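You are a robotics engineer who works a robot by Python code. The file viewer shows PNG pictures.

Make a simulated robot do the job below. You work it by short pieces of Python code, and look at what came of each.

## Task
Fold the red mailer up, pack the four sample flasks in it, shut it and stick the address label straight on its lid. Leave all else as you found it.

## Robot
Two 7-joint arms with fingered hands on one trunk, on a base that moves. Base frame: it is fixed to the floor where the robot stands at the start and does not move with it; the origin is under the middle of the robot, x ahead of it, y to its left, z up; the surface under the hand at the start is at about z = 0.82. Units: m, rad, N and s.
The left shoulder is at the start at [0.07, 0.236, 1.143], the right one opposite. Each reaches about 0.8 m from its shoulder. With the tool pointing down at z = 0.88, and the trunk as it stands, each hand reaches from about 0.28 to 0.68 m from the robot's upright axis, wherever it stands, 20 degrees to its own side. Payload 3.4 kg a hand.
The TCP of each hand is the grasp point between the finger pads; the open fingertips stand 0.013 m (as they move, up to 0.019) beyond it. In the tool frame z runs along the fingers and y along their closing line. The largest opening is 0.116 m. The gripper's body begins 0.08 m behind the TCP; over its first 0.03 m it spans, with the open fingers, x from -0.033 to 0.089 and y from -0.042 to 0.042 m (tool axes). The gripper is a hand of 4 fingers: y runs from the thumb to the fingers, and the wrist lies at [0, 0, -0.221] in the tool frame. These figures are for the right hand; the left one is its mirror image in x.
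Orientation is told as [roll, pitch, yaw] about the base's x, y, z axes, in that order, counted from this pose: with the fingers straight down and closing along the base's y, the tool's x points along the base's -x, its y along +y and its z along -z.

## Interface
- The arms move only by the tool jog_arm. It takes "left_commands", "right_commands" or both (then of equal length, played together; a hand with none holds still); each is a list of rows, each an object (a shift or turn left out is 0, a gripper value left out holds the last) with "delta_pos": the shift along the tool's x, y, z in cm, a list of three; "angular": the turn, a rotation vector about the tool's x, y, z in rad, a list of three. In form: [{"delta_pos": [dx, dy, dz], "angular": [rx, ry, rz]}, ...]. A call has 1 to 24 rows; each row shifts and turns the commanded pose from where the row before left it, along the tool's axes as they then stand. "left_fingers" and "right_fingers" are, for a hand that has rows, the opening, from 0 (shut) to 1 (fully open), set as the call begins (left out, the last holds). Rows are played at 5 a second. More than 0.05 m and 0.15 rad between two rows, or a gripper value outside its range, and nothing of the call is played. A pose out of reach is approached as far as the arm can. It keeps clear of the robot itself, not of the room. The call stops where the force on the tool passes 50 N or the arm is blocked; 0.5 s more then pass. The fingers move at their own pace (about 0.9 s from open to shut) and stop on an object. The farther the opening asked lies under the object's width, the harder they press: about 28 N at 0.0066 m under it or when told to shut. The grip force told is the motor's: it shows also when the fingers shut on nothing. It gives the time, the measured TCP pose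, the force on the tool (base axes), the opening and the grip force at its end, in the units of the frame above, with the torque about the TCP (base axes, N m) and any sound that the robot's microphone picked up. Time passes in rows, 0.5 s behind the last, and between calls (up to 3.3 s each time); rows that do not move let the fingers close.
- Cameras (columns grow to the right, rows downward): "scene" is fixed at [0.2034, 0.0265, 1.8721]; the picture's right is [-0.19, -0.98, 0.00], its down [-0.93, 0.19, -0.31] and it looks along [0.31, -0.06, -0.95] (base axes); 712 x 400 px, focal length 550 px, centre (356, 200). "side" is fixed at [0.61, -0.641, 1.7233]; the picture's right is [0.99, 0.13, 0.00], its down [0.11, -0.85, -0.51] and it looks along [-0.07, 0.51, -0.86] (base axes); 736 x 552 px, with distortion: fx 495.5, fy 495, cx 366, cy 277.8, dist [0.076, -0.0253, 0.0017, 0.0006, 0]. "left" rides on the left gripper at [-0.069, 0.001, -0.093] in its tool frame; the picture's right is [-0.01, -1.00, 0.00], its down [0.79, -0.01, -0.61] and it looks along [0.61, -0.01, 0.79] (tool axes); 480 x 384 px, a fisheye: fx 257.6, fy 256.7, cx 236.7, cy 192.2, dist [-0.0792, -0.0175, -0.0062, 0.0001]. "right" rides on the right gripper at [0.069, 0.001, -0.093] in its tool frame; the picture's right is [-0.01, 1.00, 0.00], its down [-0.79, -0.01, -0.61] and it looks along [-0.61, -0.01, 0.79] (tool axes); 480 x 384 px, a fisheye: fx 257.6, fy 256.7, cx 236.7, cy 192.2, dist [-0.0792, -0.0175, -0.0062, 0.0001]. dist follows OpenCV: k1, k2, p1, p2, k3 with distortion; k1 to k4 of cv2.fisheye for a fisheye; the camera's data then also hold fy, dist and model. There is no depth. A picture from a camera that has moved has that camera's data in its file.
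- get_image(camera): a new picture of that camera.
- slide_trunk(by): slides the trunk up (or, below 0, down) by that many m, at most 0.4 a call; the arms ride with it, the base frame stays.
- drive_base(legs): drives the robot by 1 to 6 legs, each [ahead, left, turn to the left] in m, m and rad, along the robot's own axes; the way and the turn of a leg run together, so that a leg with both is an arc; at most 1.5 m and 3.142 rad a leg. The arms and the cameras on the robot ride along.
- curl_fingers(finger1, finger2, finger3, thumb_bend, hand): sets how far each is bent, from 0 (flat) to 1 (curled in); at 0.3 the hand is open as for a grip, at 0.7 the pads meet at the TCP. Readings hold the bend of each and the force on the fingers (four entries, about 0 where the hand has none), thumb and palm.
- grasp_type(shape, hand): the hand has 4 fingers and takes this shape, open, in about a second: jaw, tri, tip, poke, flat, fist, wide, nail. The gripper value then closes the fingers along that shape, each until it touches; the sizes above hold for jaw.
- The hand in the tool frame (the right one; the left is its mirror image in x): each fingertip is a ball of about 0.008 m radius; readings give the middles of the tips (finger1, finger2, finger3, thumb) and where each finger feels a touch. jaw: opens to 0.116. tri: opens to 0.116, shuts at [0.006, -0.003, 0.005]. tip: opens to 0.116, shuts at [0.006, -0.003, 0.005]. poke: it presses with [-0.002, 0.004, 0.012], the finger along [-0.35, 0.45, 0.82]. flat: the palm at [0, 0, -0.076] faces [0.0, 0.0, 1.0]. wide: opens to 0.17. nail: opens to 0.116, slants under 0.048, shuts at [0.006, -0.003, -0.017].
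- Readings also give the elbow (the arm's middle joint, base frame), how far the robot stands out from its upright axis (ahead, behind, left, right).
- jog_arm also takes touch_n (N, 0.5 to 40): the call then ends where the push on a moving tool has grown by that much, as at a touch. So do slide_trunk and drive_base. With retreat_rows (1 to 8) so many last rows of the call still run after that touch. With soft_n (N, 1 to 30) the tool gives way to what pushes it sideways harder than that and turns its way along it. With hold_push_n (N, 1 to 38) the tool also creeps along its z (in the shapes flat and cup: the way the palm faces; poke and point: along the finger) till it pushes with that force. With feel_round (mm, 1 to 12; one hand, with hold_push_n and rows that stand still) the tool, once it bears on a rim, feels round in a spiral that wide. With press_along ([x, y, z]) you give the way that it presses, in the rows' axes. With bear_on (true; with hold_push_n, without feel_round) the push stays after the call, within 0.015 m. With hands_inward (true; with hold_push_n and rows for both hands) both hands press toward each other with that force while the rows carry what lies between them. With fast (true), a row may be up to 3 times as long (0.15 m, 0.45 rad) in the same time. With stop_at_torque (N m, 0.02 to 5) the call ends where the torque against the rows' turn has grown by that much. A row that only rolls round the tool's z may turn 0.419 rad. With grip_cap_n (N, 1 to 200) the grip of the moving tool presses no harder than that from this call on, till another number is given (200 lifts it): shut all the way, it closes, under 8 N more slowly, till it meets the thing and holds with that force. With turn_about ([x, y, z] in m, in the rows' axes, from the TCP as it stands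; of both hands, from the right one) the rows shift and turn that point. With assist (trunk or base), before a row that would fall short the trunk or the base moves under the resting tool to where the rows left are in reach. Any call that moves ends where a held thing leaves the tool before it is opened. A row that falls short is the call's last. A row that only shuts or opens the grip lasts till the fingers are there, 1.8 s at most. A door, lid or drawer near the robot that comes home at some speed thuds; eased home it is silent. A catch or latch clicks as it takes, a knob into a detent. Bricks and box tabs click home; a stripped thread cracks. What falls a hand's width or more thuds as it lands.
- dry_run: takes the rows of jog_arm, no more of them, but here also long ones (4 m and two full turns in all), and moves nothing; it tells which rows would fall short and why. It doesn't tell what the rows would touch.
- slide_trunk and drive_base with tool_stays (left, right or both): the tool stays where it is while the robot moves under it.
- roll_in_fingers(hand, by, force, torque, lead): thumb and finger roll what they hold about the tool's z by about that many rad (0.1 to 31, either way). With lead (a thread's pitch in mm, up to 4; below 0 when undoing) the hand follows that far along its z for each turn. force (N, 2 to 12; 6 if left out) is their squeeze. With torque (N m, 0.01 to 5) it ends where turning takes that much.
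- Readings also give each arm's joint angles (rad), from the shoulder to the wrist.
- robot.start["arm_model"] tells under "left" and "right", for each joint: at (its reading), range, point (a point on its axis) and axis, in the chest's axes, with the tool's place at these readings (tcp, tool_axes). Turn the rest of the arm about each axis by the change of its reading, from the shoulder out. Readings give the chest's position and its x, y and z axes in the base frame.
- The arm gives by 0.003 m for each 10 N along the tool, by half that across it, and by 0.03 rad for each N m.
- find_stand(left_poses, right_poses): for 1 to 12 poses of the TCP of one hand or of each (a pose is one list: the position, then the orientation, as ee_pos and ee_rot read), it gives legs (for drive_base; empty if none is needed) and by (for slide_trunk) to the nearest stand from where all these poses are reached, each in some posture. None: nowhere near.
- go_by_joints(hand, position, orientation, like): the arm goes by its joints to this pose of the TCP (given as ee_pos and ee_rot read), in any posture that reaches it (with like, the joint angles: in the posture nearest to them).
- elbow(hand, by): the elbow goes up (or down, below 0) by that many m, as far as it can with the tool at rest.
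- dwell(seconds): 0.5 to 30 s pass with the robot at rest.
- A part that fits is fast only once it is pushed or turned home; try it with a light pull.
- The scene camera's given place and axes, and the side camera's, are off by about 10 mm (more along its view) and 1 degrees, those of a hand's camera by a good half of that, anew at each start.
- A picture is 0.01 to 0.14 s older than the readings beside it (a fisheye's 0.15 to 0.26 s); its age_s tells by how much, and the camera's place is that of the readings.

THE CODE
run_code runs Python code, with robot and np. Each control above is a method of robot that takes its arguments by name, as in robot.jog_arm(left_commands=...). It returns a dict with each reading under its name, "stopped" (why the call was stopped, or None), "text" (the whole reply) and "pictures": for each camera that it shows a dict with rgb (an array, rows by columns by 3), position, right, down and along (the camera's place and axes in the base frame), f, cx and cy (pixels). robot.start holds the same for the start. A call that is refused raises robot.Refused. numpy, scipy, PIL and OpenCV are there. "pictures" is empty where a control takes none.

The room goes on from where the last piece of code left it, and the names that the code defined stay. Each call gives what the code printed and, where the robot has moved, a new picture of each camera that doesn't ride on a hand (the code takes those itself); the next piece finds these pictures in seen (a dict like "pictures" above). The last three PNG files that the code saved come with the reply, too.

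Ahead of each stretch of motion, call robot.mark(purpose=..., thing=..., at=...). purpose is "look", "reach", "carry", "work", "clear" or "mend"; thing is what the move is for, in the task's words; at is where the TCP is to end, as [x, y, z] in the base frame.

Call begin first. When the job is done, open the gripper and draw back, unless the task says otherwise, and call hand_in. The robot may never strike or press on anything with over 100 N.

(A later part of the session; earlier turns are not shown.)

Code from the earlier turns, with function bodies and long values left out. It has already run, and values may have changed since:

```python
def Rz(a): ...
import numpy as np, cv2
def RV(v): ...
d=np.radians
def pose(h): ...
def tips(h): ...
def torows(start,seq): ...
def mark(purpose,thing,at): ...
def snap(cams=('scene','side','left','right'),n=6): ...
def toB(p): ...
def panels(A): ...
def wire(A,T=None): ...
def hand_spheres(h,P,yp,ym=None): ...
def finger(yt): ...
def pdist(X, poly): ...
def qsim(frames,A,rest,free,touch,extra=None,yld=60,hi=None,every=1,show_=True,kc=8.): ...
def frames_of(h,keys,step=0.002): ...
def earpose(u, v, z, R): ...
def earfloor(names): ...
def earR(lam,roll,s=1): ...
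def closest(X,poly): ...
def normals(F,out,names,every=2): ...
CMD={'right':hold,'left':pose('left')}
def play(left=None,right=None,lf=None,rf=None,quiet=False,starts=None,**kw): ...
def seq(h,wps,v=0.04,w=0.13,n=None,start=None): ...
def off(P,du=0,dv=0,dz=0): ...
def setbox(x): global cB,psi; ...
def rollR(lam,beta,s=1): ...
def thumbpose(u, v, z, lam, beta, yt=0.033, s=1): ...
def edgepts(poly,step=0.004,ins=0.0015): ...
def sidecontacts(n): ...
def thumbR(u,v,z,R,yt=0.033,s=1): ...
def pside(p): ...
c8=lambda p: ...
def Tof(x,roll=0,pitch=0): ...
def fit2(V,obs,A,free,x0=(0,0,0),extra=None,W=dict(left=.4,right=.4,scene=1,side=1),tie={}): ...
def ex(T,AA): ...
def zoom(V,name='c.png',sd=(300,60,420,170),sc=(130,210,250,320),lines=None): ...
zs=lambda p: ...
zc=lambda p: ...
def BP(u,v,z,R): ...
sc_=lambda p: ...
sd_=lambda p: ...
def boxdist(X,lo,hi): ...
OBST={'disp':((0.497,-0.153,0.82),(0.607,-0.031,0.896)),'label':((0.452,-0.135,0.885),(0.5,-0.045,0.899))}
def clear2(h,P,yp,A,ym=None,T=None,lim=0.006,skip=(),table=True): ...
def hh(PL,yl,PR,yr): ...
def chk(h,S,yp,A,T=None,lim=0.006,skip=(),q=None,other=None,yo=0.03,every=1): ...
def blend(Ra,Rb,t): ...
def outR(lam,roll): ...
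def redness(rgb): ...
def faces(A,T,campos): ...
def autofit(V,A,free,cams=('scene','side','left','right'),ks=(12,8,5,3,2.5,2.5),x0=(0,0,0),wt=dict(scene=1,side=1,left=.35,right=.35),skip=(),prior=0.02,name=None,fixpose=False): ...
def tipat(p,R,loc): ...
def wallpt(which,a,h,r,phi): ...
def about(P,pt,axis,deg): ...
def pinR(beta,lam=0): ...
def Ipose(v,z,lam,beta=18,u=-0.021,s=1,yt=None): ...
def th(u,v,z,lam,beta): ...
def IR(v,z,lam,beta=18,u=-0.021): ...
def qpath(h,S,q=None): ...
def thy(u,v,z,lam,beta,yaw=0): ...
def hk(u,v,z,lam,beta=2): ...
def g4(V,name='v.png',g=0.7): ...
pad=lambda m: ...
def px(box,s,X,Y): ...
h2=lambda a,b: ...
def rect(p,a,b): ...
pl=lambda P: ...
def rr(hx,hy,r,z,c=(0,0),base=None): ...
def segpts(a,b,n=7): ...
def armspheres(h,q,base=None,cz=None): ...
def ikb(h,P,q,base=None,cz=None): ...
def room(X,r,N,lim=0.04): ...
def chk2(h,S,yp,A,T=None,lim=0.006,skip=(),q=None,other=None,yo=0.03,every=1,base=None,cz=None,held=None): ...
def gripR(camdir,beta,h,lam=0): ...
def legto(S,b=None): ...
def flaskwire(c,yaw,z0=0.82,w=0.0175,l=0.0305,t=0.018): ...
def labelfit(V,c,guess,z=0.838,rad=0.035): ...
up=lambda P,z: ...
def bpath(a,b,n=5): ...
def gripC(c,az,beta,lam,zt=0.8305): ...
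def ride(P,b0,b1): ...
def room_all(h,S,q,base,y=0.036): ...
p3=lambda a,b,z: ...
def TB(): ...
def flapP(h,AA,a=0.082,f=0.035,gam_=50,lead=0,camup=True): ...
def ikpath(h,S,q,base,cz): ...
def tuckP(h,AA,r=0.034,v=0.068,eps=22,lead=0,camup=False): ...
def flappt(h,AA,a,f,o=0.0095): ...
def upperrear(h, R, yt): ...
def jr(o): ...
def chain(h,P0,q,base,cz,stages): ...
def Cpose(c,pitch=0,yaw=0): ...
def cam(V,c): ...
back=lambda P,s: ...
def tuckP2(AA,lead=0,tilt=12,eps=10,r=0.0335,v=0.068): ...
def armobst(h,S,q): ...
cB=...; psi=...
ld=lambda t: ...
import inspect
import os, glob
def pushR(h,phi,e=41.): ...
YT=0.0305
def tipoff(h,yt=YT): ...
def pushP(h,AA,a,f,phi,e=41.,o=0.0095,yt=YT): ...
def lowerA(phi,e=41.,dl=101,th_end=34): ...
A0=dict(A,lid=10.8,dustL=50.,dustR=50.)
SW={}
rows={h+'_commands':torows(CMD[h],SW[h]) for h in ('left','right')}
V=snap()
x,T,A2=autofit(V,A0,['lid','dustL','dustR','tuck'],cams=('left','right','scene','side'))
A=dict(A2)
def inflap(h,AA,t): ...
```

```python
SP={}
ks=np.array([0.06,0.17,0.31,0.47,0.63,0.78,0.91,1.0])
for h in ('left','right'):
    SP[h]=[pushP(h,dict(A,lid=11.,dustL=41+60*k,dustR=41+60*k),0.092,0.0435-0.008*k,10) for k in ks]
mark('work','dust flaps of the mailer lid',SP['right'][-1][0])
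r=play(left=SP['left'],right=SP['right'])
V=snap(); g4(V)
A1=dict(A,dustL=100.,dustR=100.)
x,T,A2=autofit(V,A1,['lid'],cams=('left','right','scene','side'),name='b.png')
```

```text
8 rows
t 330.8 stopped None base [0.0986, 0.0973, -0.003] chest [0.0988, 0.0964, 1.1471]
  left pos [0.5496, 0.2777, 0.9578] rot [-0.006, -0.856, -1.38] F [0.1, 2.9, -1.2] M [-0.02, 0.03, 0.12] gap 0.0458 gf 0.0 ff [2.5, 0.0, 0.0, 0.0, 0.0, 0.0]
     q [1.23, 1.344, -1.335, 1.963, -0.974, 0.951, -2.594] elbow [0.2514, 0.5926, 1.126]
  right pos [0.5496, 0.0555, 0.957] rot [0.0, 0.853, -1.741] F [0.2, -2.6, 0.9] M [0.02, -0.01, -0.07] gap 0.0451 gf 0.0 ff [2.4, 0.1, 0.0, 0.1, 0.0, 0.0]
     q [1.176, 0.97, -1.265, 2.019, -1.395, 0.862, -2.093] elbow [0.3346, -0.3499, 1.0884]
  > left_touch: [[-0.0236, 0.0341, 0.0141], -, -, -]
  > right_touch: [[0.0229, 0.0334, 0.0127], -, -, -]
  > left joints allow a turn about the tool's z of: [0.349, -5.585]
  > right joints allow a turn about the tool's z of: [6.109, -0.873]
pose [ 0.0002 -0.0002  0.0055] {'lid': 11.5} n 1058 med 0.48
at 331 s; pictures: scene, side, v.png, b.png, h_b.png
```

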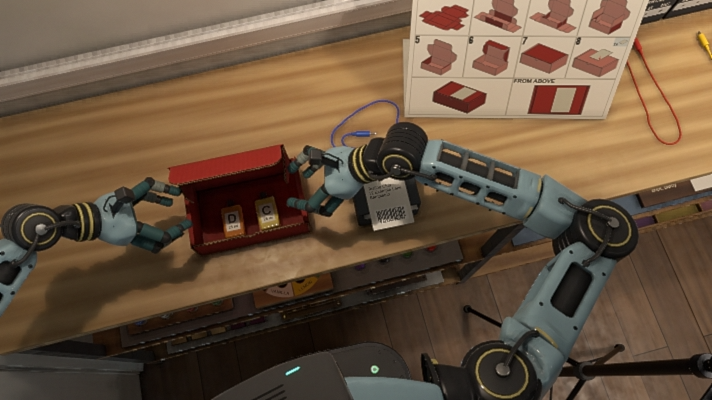

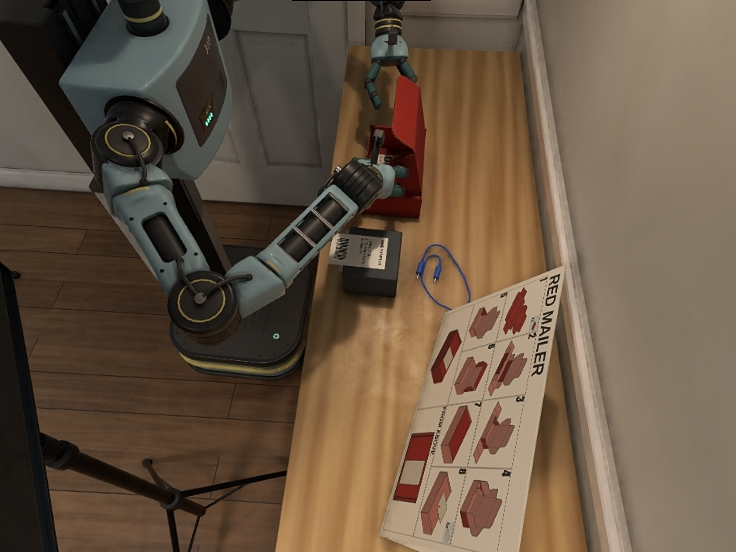

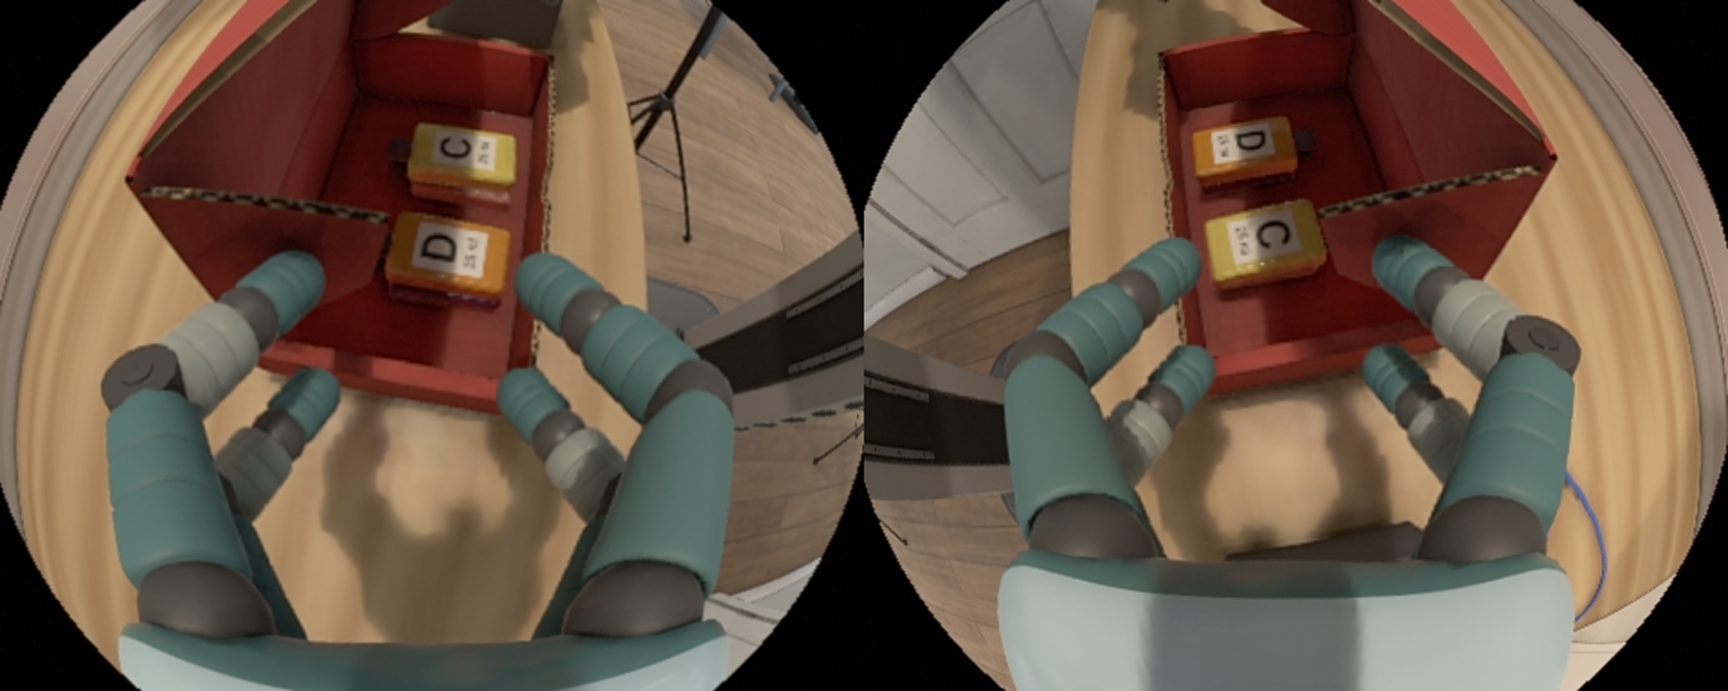

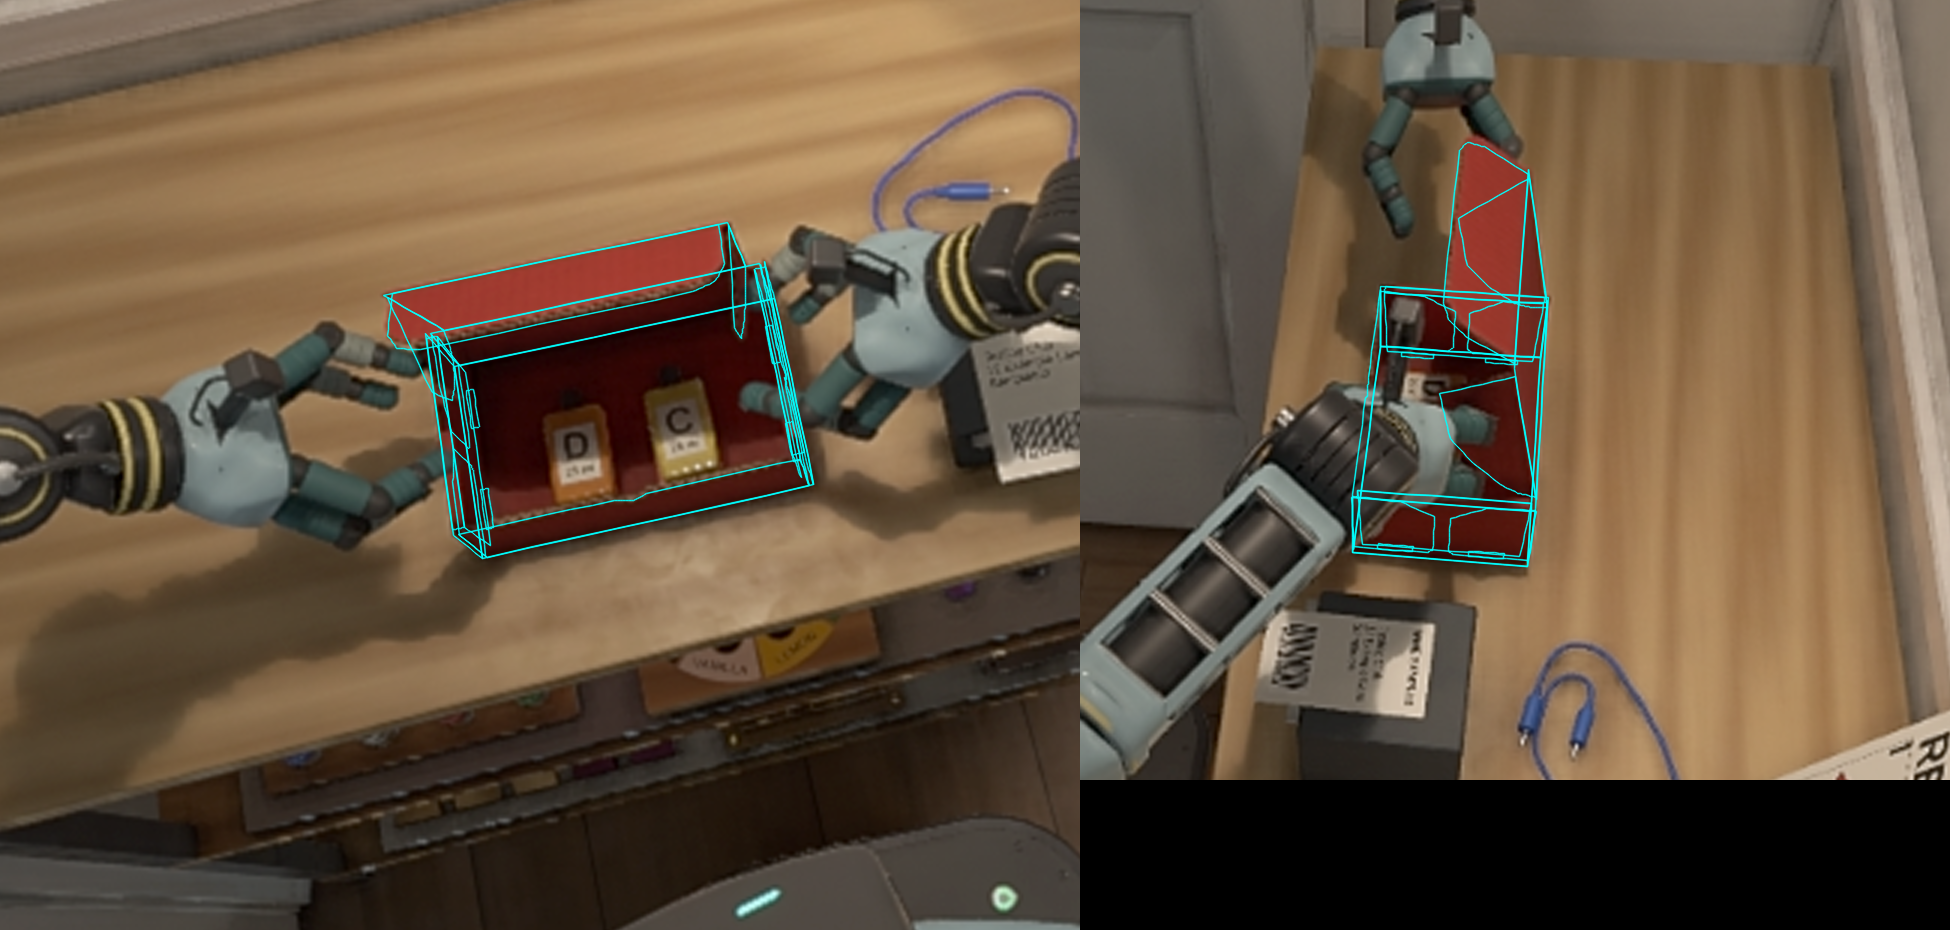

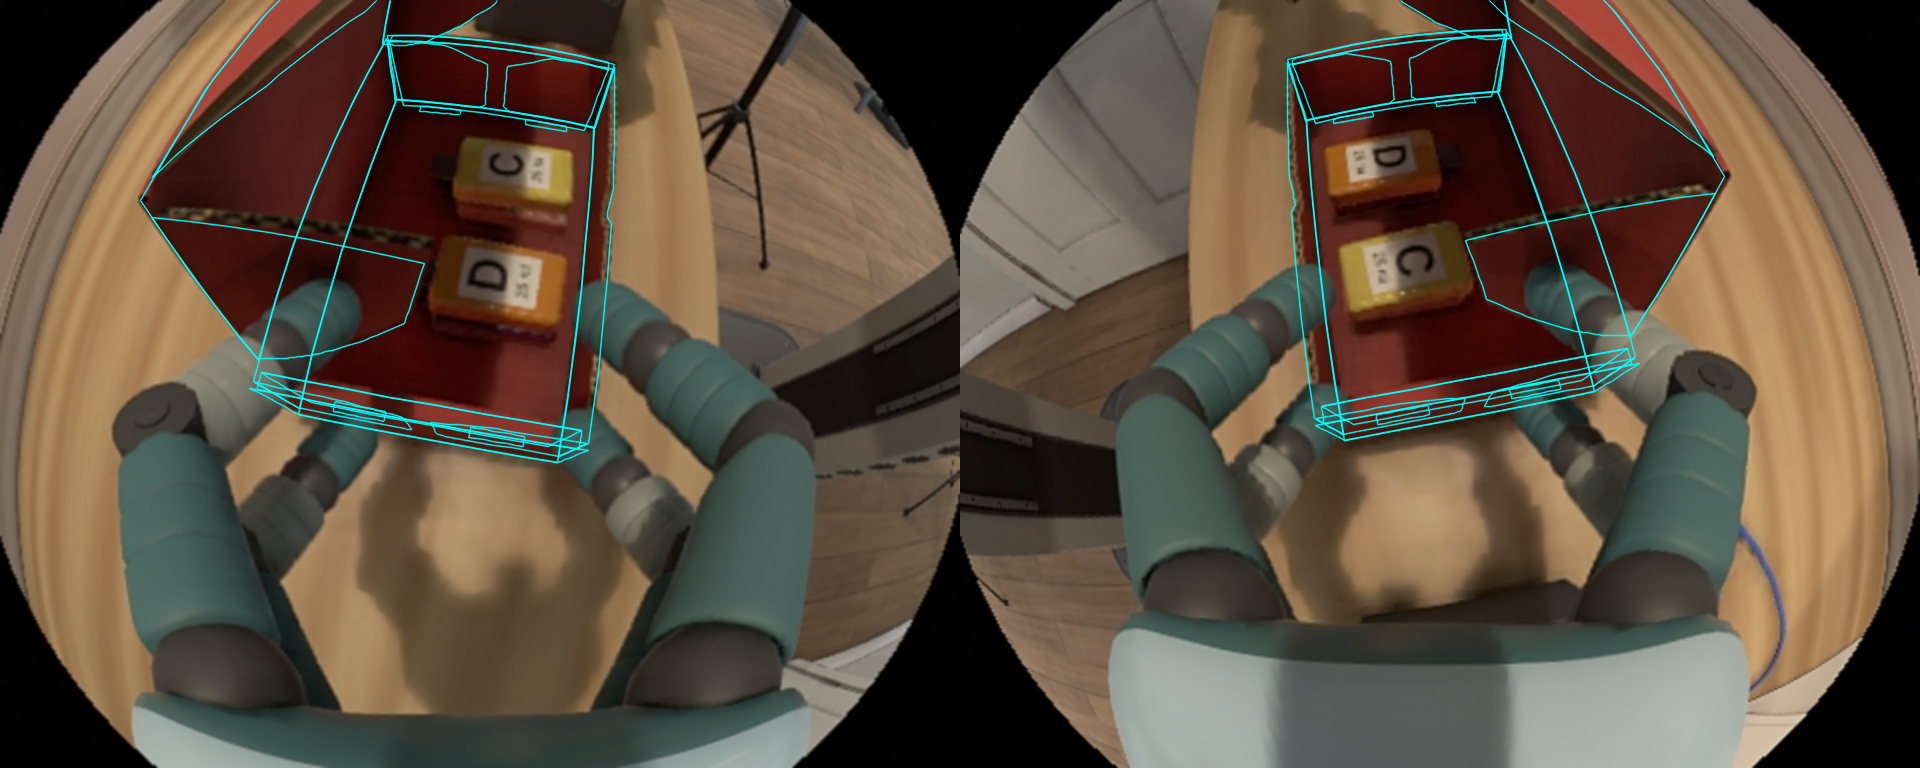

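```python
ls=[13,17,22,27,32,37,41.5,46,50,53.5,56]
SL={h:[pushP(h,dict(A,lid=l,dustL=101,dustR=101),0.092,0.0355,10) for l in ls] for h in ('left','right')}
mark('work','lid of the mailer',SL['right'][-1][0])
r=play(left=SL['left'][:7],right=SL['right'][:7])
V=snap(); g4(V)
A1=dict(A,dustL=103.,dustR=103.,lid=40.)
x,T,A2=autofit(V,A1,['lid'],cams=('left','right','scene','side'),name='b.png')
```

```text
7 rows
t 332.8 stopped None base [0.0986, 0.0973, -0.003] chest [0.0983, 0.0968, 1.1499]
  left pos [0.513, 0.2775, 0.9192] rot [-0.003, -0.858, -1.384] F [-0.1, 0.9, -0.4] M [0.01, -0.02, -0.02] gap 0.0455 gf 0.0 ff [0.0, 0.0, 0.1, 0.1, 0.1, 0.1]
     q [1.129, 1.431, -1.382, 2.075, -0.991, 0.831, -2.669] elbow [0.2272, 0.5986, 1.1265]
  right pos [0.5152, 0.0584, 0.917] rot [0.0, 0.853, -1.74] F [-0.2, -0.2, 0.1] M [0.0, -0.01, 0.02] gap 0.0446 gf 0.0 ff [0.0, 0.1, 0.0, 0.0, 0.1, 0.0]
     q [1.103, 1.033, -1.346, 2.126, -1.501, 0.747, -2.065] elbow [0.3184, -0.3631, 1.0827]
  > left joints allow a turn about the tool's z of: [0.349, -5.585]
  > right joints allow a turn about the tool's z of: [5.061, -0.873]
pose [ 0.0004 -0.0011  0.0088] {'lid': 53.8} n 613 med 0.54
at 333 s; pictures: scene, side, v.png, b.png, h_b.png
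```

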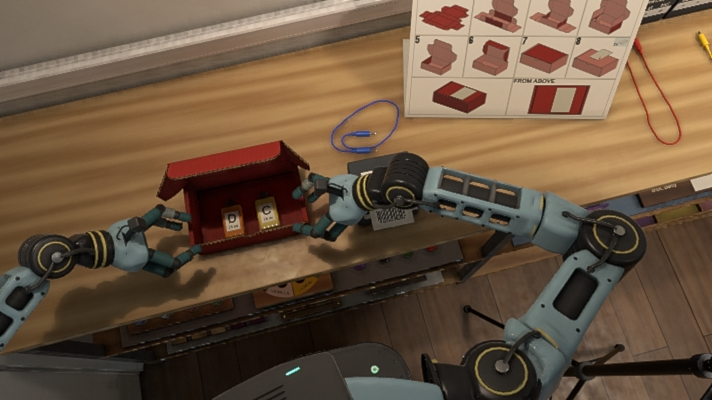

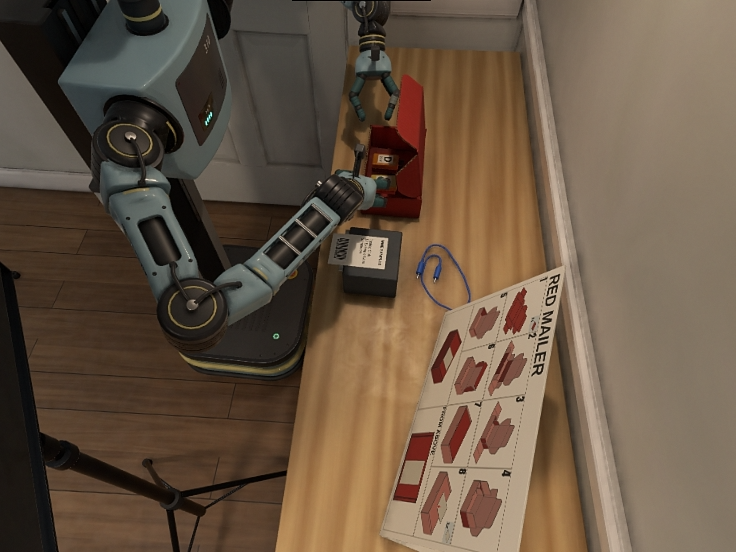

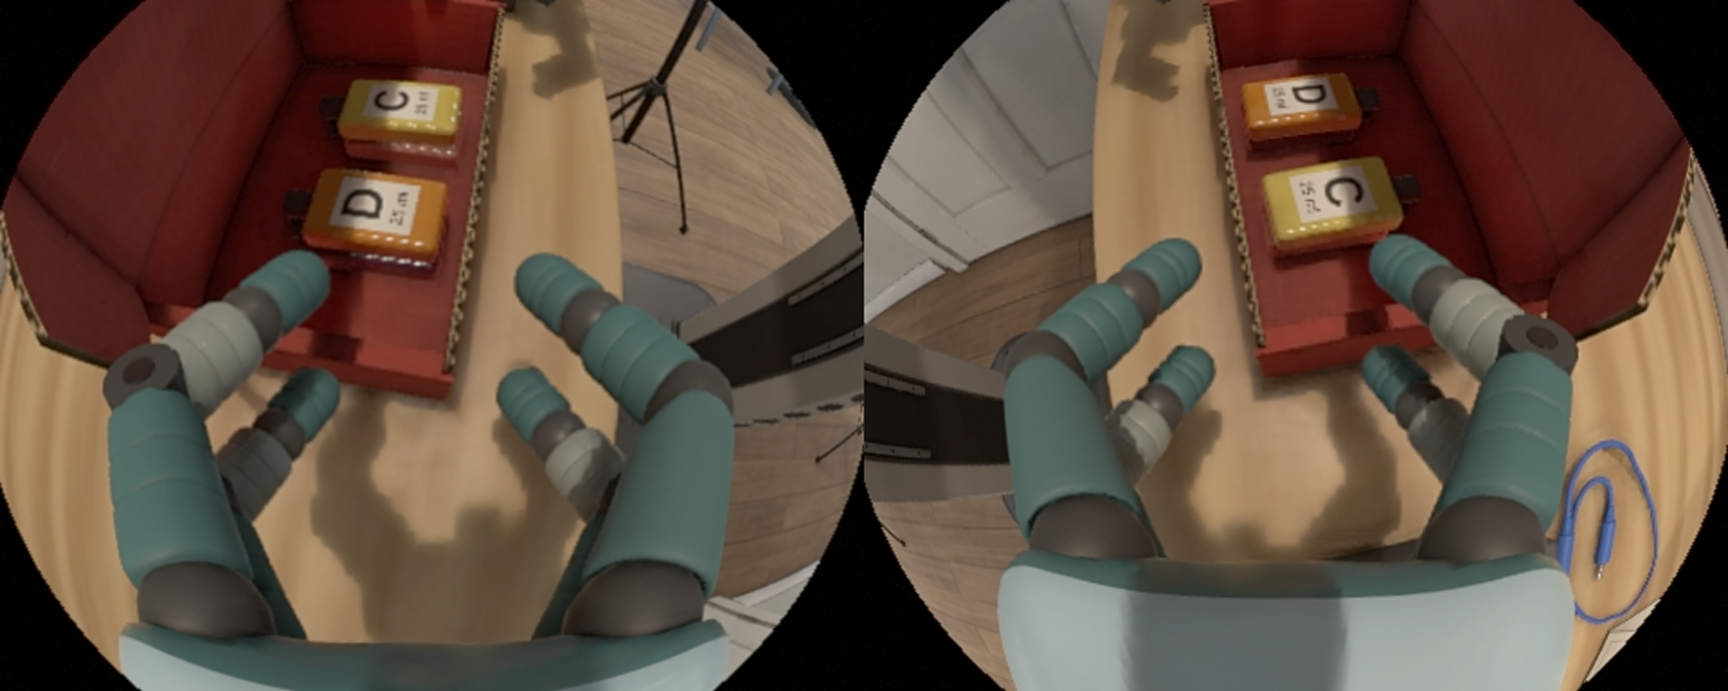

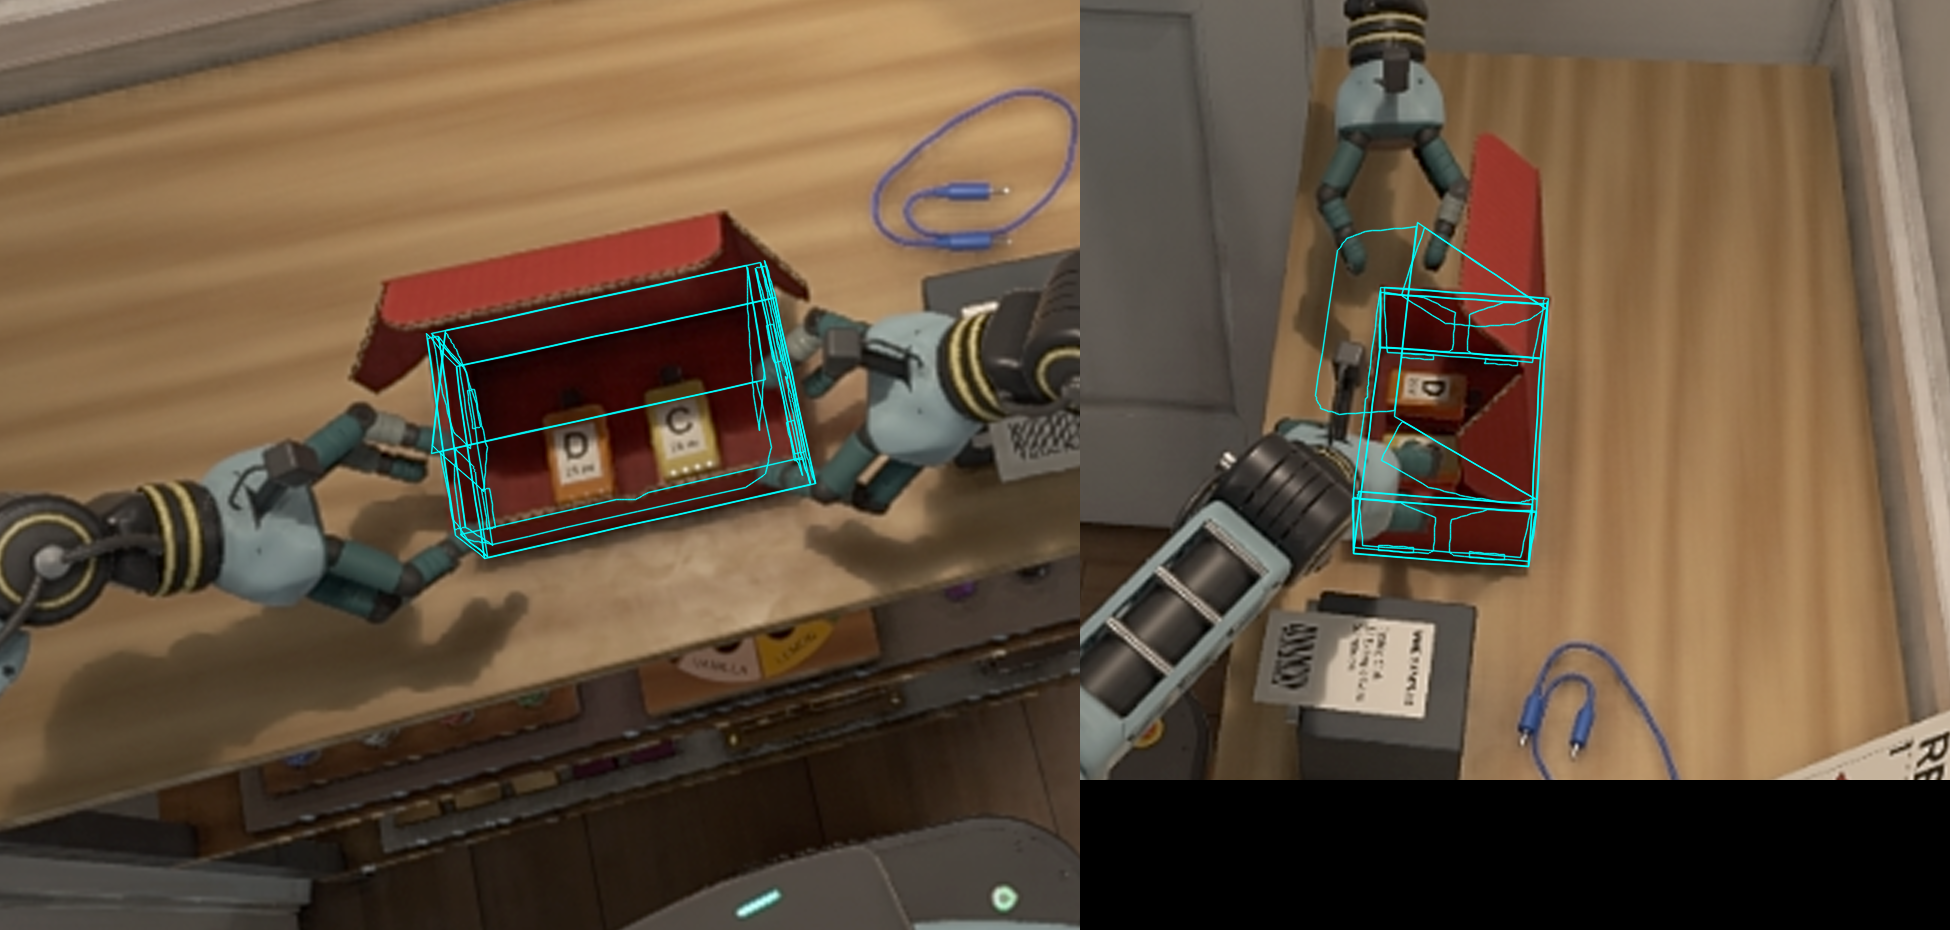

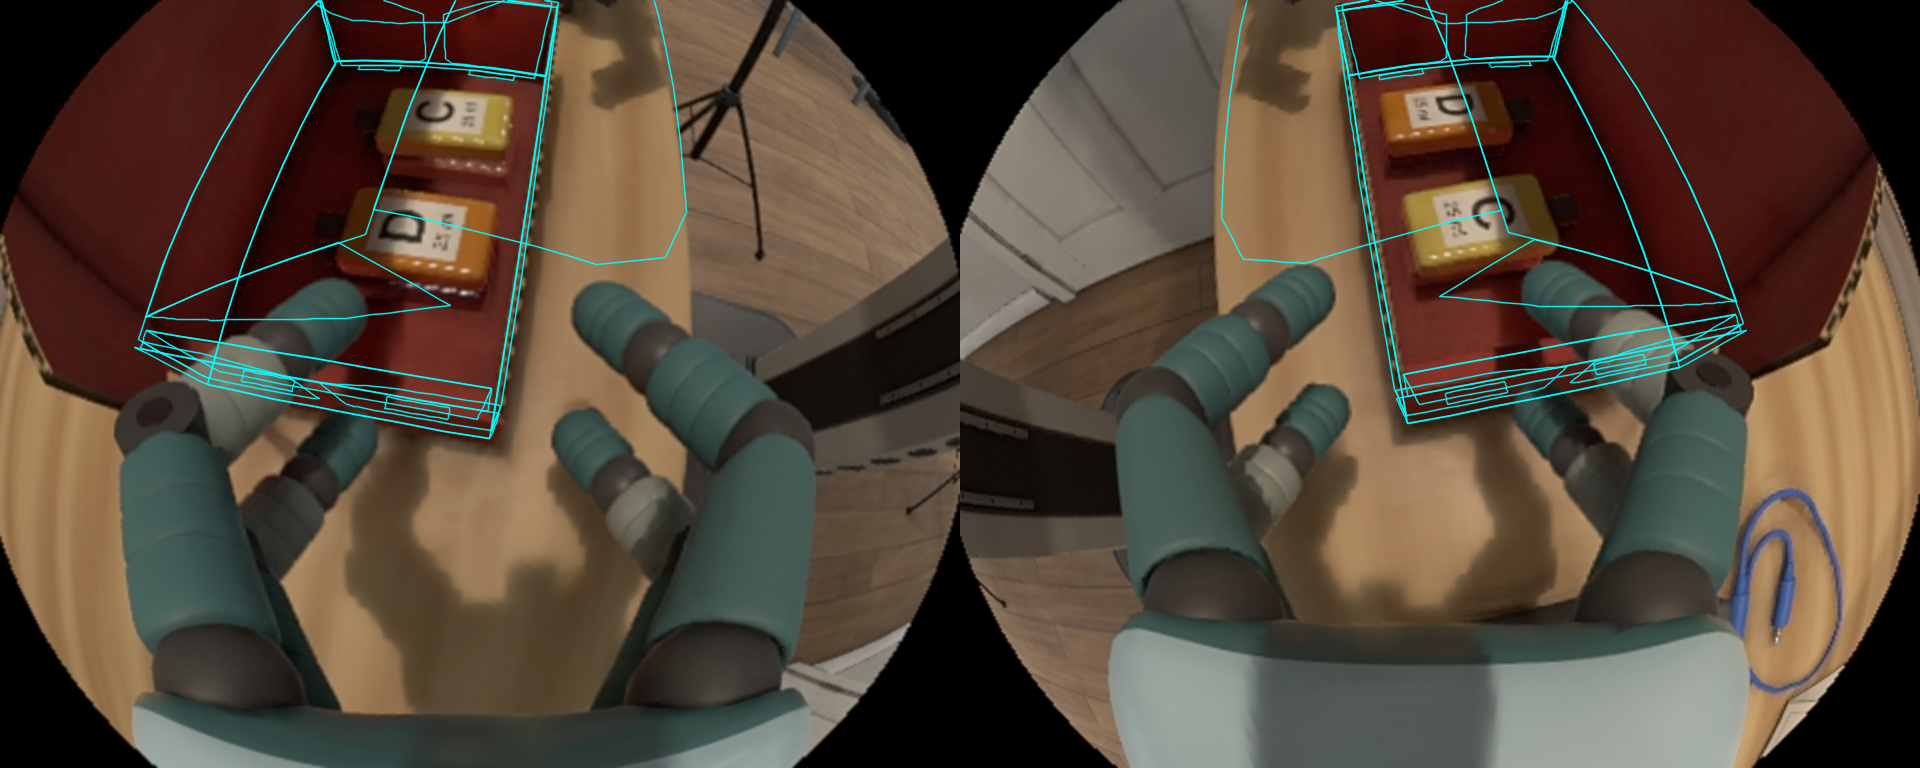

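```python
A1=dict(A,dustL=50.,dustR=50.,lid=6.)
x,T,A2=autofit(V,A1,['lid','dustL','dustR','tuck'],cams=('scene','side'),name='b.png')
print(r['text'])
```

```text
pose [ 0.0002 -0.0011  0.0029] {'lid': 8.6, 'dustL': 51.8, 'dustR': 50.7, 'tuck': 45.4} n 702 med 0.41
t: 332.8
left_ee_pos: [0.513, 0.2775, 0.9192]
left_ee_rot: [-0.003, -0.858, -1.384]
left_wrist_force: [-0.1, 0.9, -0.4]
left_moment: [0.01, -0.02, -0.02]
left_finger_gap: 0.0455
left_grasp_force: 0.0
left_shape: wide
left_bend: [0.55, 0.54, 0.55, 0.54]
left_finger forces: [0.0, 0.0, 0.1, 0.1, 0.1, 0.1]
left_fingertips: [[-0.0185, 0.0297, 0.0058], [0.0192, 0.0303, 0.0038], [0.0187, -0.0302, 0.005], [-0.0189, -0.0314, 0.0044]]
left_joint angles: [1.129, 1.431, -1.382, 2.075, -0.991, 0.831, -2.669]
left_elbow: [0.2272, 0.5986, 1.1265]
right_ee_pos: [0.5152, 0.0584, 0.917]
right_ee_rot: [0.0, 0.853, -1.74]
right_wrist_force: [-0.2, -0.2, 0.1]
right_moment: [0.0, -0.01, 0.02]
right_finger_gap: 0.0446
right_grasp_force: 0.0
right_shape: jaw
right_bend: [0.55, 0.54, 0.55, 0.55]
right_finger forces: [0.0, 0.1, 0.0, 0.0, 0.1, 0.0]
right_fingertips: [[0.0191, 0.0301, 0.005], [-0.0191, 0.0319, 0.0035], [-0.0187, -0.0303, 0.0052], [0.0176, -0.0316, 0.0053]]
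right_joint angles: [1.103, 1.033, -1.346, 2.126, -1.501, 0.747, -2.065]
right_elbow: [0.3184, -0.3631, 1.0827]
left joints allow a turn about the tool's z of: [0.349, -5.585]
right joints allow a turn about the tool's z of: [5.061, -0.873]
trunk travel left (down, up): [-0.655, 0.285]
robot x, y, heading: [0.0986, 0.0973, -0.003]
stands out: [0.48, 0.263, 0.569, 0.523]
chest position: [0.0983, 0.0968, 1.1499]
chest axes: [[1.0, 0.0023, -0.0021], [-0.0024, 1.0, -0.0004], [0.0021, 0.0004, 1.0]]
at 333 s; pictures: b.png, h_b.png
```

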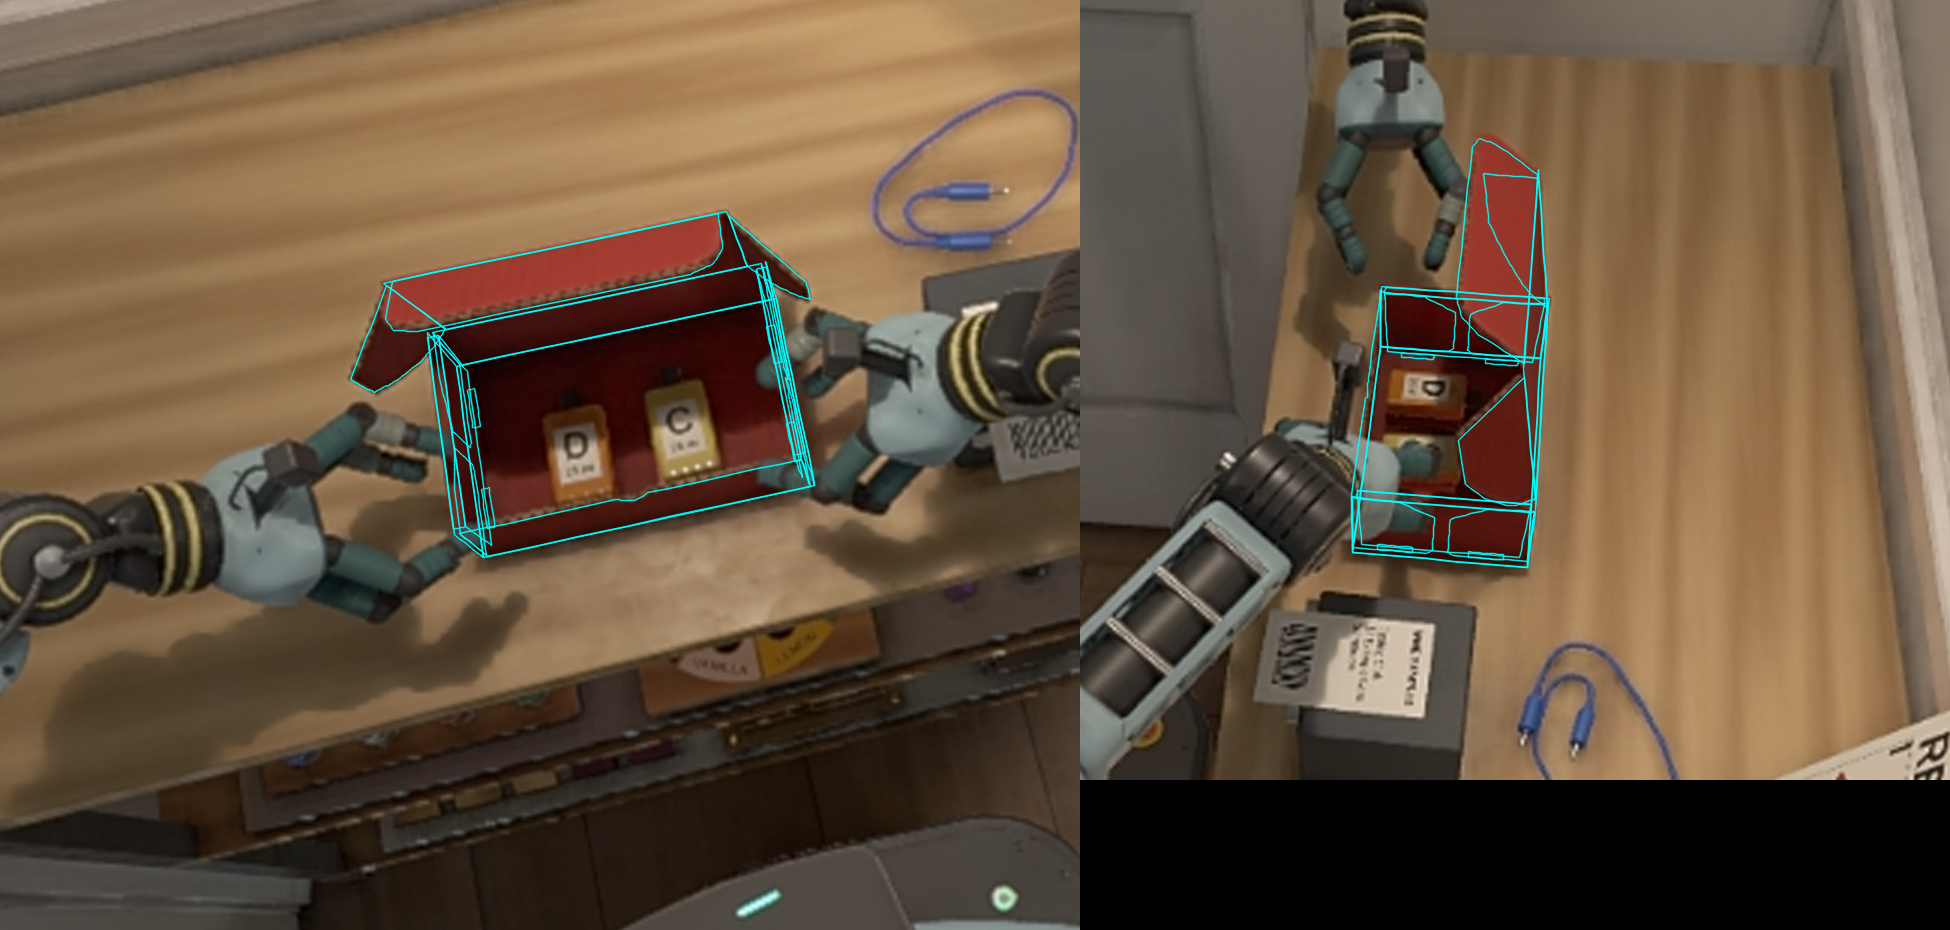

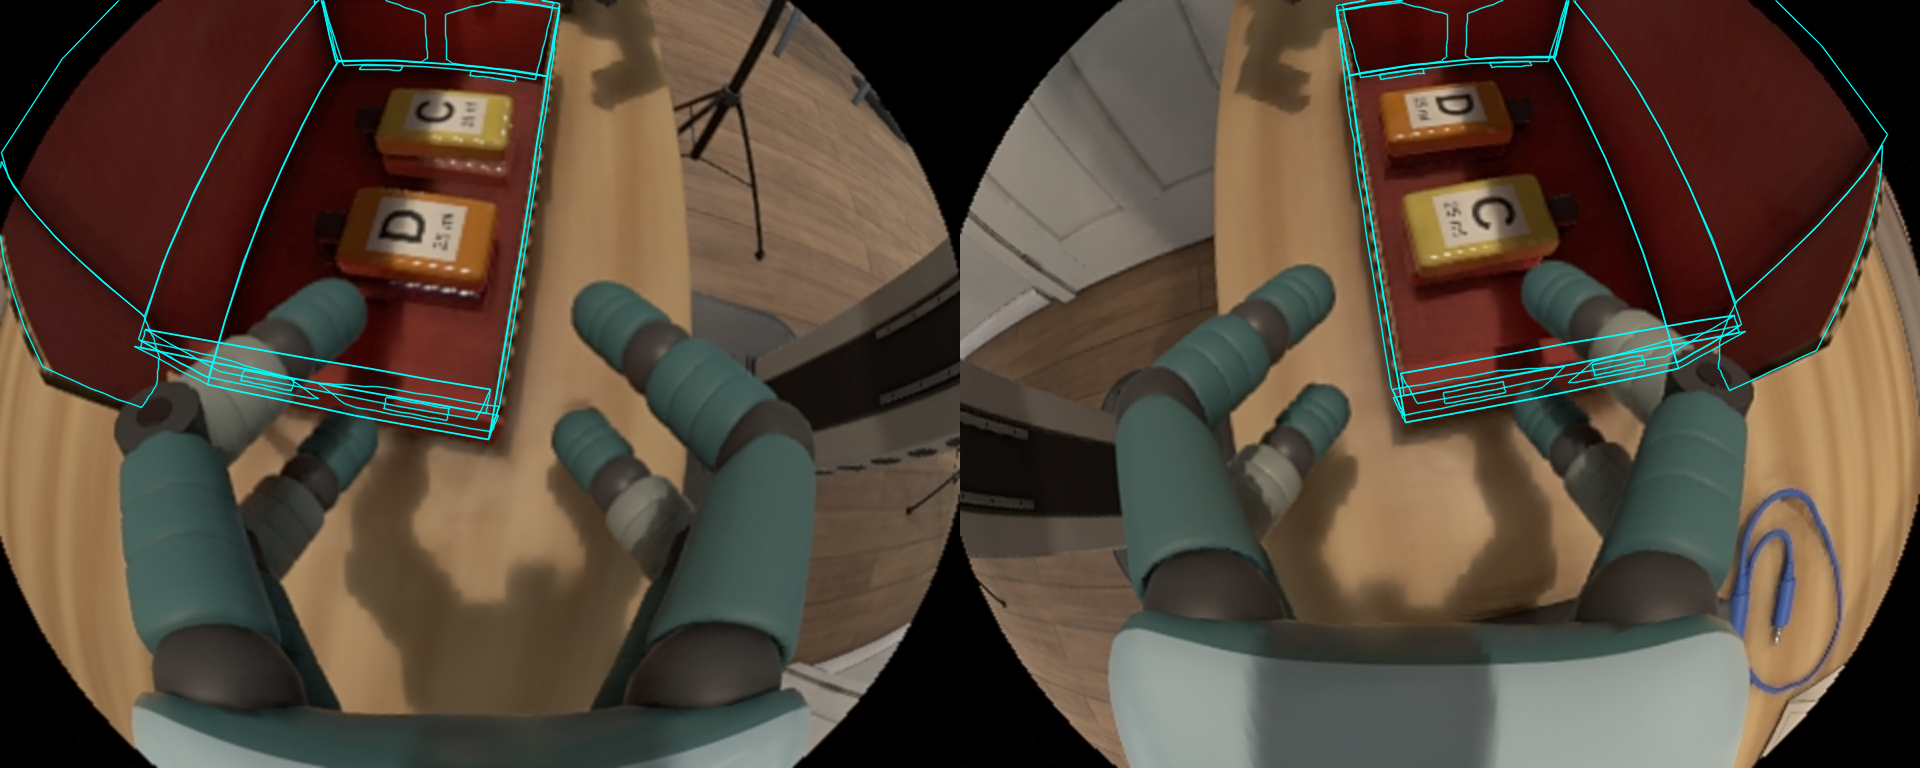

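```python
setbox(x); A=dict(A2); A['lid']=7.8
import re
src=''.join(open(f).read() for f in sorted(glob.glob('lib*.py')))
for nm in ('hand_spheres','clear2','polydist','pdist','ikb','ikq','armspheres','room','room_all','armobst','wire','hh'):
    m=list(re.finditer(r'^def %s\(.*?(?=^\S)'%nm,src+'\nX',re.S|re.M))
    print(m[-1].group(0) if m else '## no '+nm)
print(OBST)
```

```text
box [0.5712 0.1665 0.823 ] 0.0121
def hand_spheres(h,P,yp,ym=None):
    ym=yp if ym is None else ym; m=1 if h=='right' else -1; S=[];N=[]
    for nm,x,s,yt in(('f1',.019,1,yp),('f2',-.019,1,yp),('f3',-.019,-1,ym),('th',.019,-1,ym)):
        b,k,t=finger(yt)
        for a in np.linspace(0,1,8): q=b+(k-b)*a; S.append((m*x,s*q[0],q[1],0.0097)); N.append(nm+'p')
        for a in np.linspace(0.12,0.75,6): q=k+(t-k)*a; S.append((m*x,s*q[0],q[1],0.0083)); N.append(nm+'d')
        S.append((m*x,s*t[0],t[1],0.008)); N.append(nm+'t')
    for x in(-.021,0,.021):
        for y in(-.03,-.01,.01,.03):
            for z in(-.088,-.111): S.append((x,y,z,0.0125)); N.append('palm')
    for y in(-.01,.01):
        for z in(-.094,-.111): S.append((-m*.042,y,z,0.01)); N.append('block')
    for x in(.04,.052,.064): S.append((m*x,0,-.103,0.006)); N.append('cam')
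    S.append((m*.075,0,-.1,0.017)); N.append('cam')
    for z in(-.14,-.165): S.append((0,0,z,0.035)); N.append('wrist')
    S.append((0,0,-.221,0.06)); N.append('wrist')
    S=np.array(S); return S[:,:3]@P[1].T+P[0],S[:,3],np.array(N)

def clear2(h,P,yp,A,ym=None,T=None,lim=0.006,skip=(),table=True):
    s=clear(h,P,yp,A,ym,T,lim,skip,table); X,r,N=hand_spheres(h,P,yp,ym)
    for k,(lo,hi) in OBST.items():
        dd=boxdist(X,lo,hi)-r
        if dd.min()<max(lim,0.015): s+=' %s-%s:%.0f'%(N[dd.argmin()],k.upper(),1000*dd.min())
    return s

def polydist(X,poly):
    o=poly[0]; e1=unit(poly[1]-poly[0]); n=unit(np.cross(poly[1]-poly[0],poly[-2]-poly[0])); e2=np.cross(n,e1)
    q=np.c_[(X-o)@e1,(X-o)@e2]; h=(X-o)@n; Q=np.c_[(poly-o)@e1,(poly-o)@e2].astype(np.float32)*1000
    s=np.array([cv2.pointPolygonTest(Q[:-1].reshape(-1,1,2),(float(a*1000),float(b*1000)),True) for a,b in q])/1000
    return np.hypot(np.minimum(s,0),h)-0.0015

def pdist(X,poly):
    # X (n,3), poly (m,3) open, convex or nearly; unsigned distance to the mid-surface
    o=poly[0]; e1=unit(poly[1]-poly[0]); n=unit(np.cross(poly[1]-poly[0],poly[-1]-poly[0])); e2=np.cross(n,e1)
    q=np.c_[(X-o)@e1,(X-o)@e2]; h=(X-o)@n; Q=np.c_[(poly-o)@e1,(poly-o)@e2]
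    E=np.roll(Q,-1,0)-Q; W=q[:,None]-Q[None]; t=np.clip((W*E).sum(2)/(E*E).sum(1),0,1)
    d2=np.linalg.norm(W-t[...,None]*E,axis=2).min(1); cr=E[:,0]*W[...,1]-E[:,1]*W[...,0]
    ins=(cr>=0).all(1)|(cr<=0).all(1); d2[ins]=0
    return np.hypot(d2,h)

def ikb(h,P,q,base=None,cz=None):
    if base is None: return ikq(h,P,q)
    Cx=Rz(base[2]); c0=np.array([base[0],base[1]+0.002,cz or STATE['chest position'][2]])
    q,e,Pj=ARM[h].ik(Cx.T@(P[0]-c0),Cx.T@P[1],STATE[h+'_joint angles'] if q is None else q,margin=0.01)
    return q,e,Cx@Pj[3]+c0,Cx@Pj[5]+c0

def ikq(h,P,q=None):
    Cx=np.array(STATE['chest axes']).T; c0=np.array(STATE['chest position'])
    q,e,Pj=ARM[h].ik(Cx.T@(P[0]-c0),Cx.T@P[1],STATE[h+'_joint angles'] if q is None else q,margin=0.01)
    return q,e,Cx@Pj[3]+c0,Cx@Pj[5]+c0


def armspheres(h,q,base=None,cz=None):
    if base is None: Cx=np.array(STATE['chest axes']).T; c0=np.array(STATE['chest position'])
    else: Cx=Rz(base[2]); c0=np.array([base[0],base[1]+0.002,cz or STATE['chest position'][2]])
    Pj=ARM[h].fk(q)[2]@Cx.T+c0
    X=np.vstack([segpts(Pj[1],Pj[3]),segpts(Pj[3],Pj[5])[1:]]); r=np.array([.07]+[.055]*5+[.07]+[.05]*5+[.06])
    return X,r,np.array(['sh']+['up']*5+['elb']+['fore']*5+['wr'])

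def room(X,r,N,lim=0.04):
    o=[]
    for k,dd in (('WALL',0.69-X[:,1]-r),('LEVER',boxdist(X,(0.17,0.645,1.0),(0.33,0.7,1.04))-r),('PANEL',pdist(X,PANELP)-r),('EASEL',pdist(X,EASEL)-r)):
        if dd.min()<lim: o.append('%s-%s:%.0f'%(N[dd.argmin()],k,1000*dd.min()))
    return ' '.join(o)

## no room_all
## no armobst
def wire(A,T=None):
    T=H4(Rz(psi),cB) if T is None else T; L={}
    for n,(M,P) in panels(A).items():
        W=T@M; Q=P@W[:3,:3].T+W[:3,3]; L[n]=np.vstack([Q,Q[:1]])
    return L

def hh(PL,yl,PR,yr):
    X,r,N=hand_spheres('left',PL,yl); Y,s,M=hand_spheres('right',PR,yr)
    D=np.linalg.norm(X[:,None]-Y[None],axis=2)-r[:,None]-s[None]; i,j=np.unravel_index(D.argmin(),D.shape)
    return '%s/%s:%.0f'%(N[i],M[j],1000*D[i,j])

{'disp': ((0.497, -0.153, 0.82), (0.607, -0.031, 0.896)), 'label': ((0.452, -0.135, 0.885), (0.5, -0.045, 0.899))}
at 333 s; pictures: none, as the robot has not moved
```

```python
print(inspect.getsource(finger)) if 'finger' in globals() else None
TIPN=['f1','f2','f3','th']
def tipl(h,nm,yp,ym=None):
    ym=yp if ym is None else ym; m=1 if h=='right' else -1
    x,s,y={'f1':(.019,1,yp),'f2':(-.019,1,yp),'f3':(-.019,-1,ym),'th':(.019,-1,ym)}[nm]
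    t=finger(y)[2]; return np.array([m*x,s*t[0],t[1]])
def lidW(AA): return TB()@panels(AA)['lid'][0]
def cornerR(h,phi,e,rho):
    s=1 if h=='left' else -1
    return pushR(h,phi,e)@RV([0,0,s*d(rho)])      # rho>0: rear jaw up and inboard
VAX=lambda: Rz(psi)@np.array([0,1.,0])
def corner(h,R,pair,yt,lid,a,dl=97.,gapn=0.0):
    """pose with tip pair[0] on the flap at a, tip pair[1] on the lid's back; returns P,f,w0,a_lid"""
    s=1 if h=='left' else -1; AA=dict(A,lid=lid,dustL=dl,dustR=dl); W=lidW(AA)
    ti,tj=tipl(h,pair[0],yt),tipl(h,pair[1],yt); Dl=W[:3,:3].T@(R@(tj-ti))
    f=(-Dl[2]-0.0095-gapn+0.0095*np.cos(d(dl)))/np.sin(d(dl))
    p=flappt(h,AA,a,f); q=np.linalg.inv(W)@np.r_[p+R@(tj-ti),1]
    return (p-R@ti,R),f,0.097-s*q[1],q[0]-0.131,-q[2]-0.0015
POLY={}
def polys(h,lid,dl):
    k=(h,lid,dl)
    if k not in POLY:
        Wd=wire(dict(A,lid=lid,dustL=dl,dustR=dl)); c='L' if h=='left' else 'R'
        POLY[k]={n:(Wd[n][:-1] if n!='front' else Wd[n][[0,1,5,6]]) for n in ('lid','tuck','dust'+c,'s'+c,'t1'+c,'front','back')}
    return POLY[k]
def minclear(h,P,yt,lid,dl,pair):
    X,r,N=hand_spheres(h,P,yt); best=(9,'')
    for n,poly in polys(h,lid,dl).items():
        dd=pdist(X,poly)-r-0.0015
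        if n.startswith('dust'): dd[N==pair[0]+'t']=9; dd[N==pair[0]+'d']+=0.002
        if n=='lid': dd[N==pair[1]+'t']=9; dd[N==pair[1]+'d']+=0.002
        if dd.min()<best[0]: best=(dd.min(),N[dd.argmin()]+'-'+n)
    for k,(lo,hi) in OBST.items():
        dd=boxdist(X,lo,hi)-r-0.006
        if dd.min()<best[0]: best=(dd.min(),N[dd.argmin()]+'-'+k)
    dd=X[:,2]-r-0.82-0.006
    if dd.min()<best[0]: best=(dd.min(),N[dd.argmin()]+'-table')
    return best
print(corner('right',cornerR('right',15,41,50),('th','f1'),0.022,30,0.09)[1:])
print(corner('left',cornerR('left',15,41,50),('th','f1'),0.022,30,0.09)[1:])
print(corner('left',cornerR('left',0,41,-45),('f3','th'),0.066,30,0.09)[1:])
```

```text
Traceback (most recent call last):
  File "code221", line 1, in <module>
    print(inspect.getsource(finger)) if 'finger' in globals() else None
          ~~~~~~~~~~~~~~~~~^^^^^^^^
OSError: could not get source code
at 333 s; pictures: none, as the robot has not moved
```

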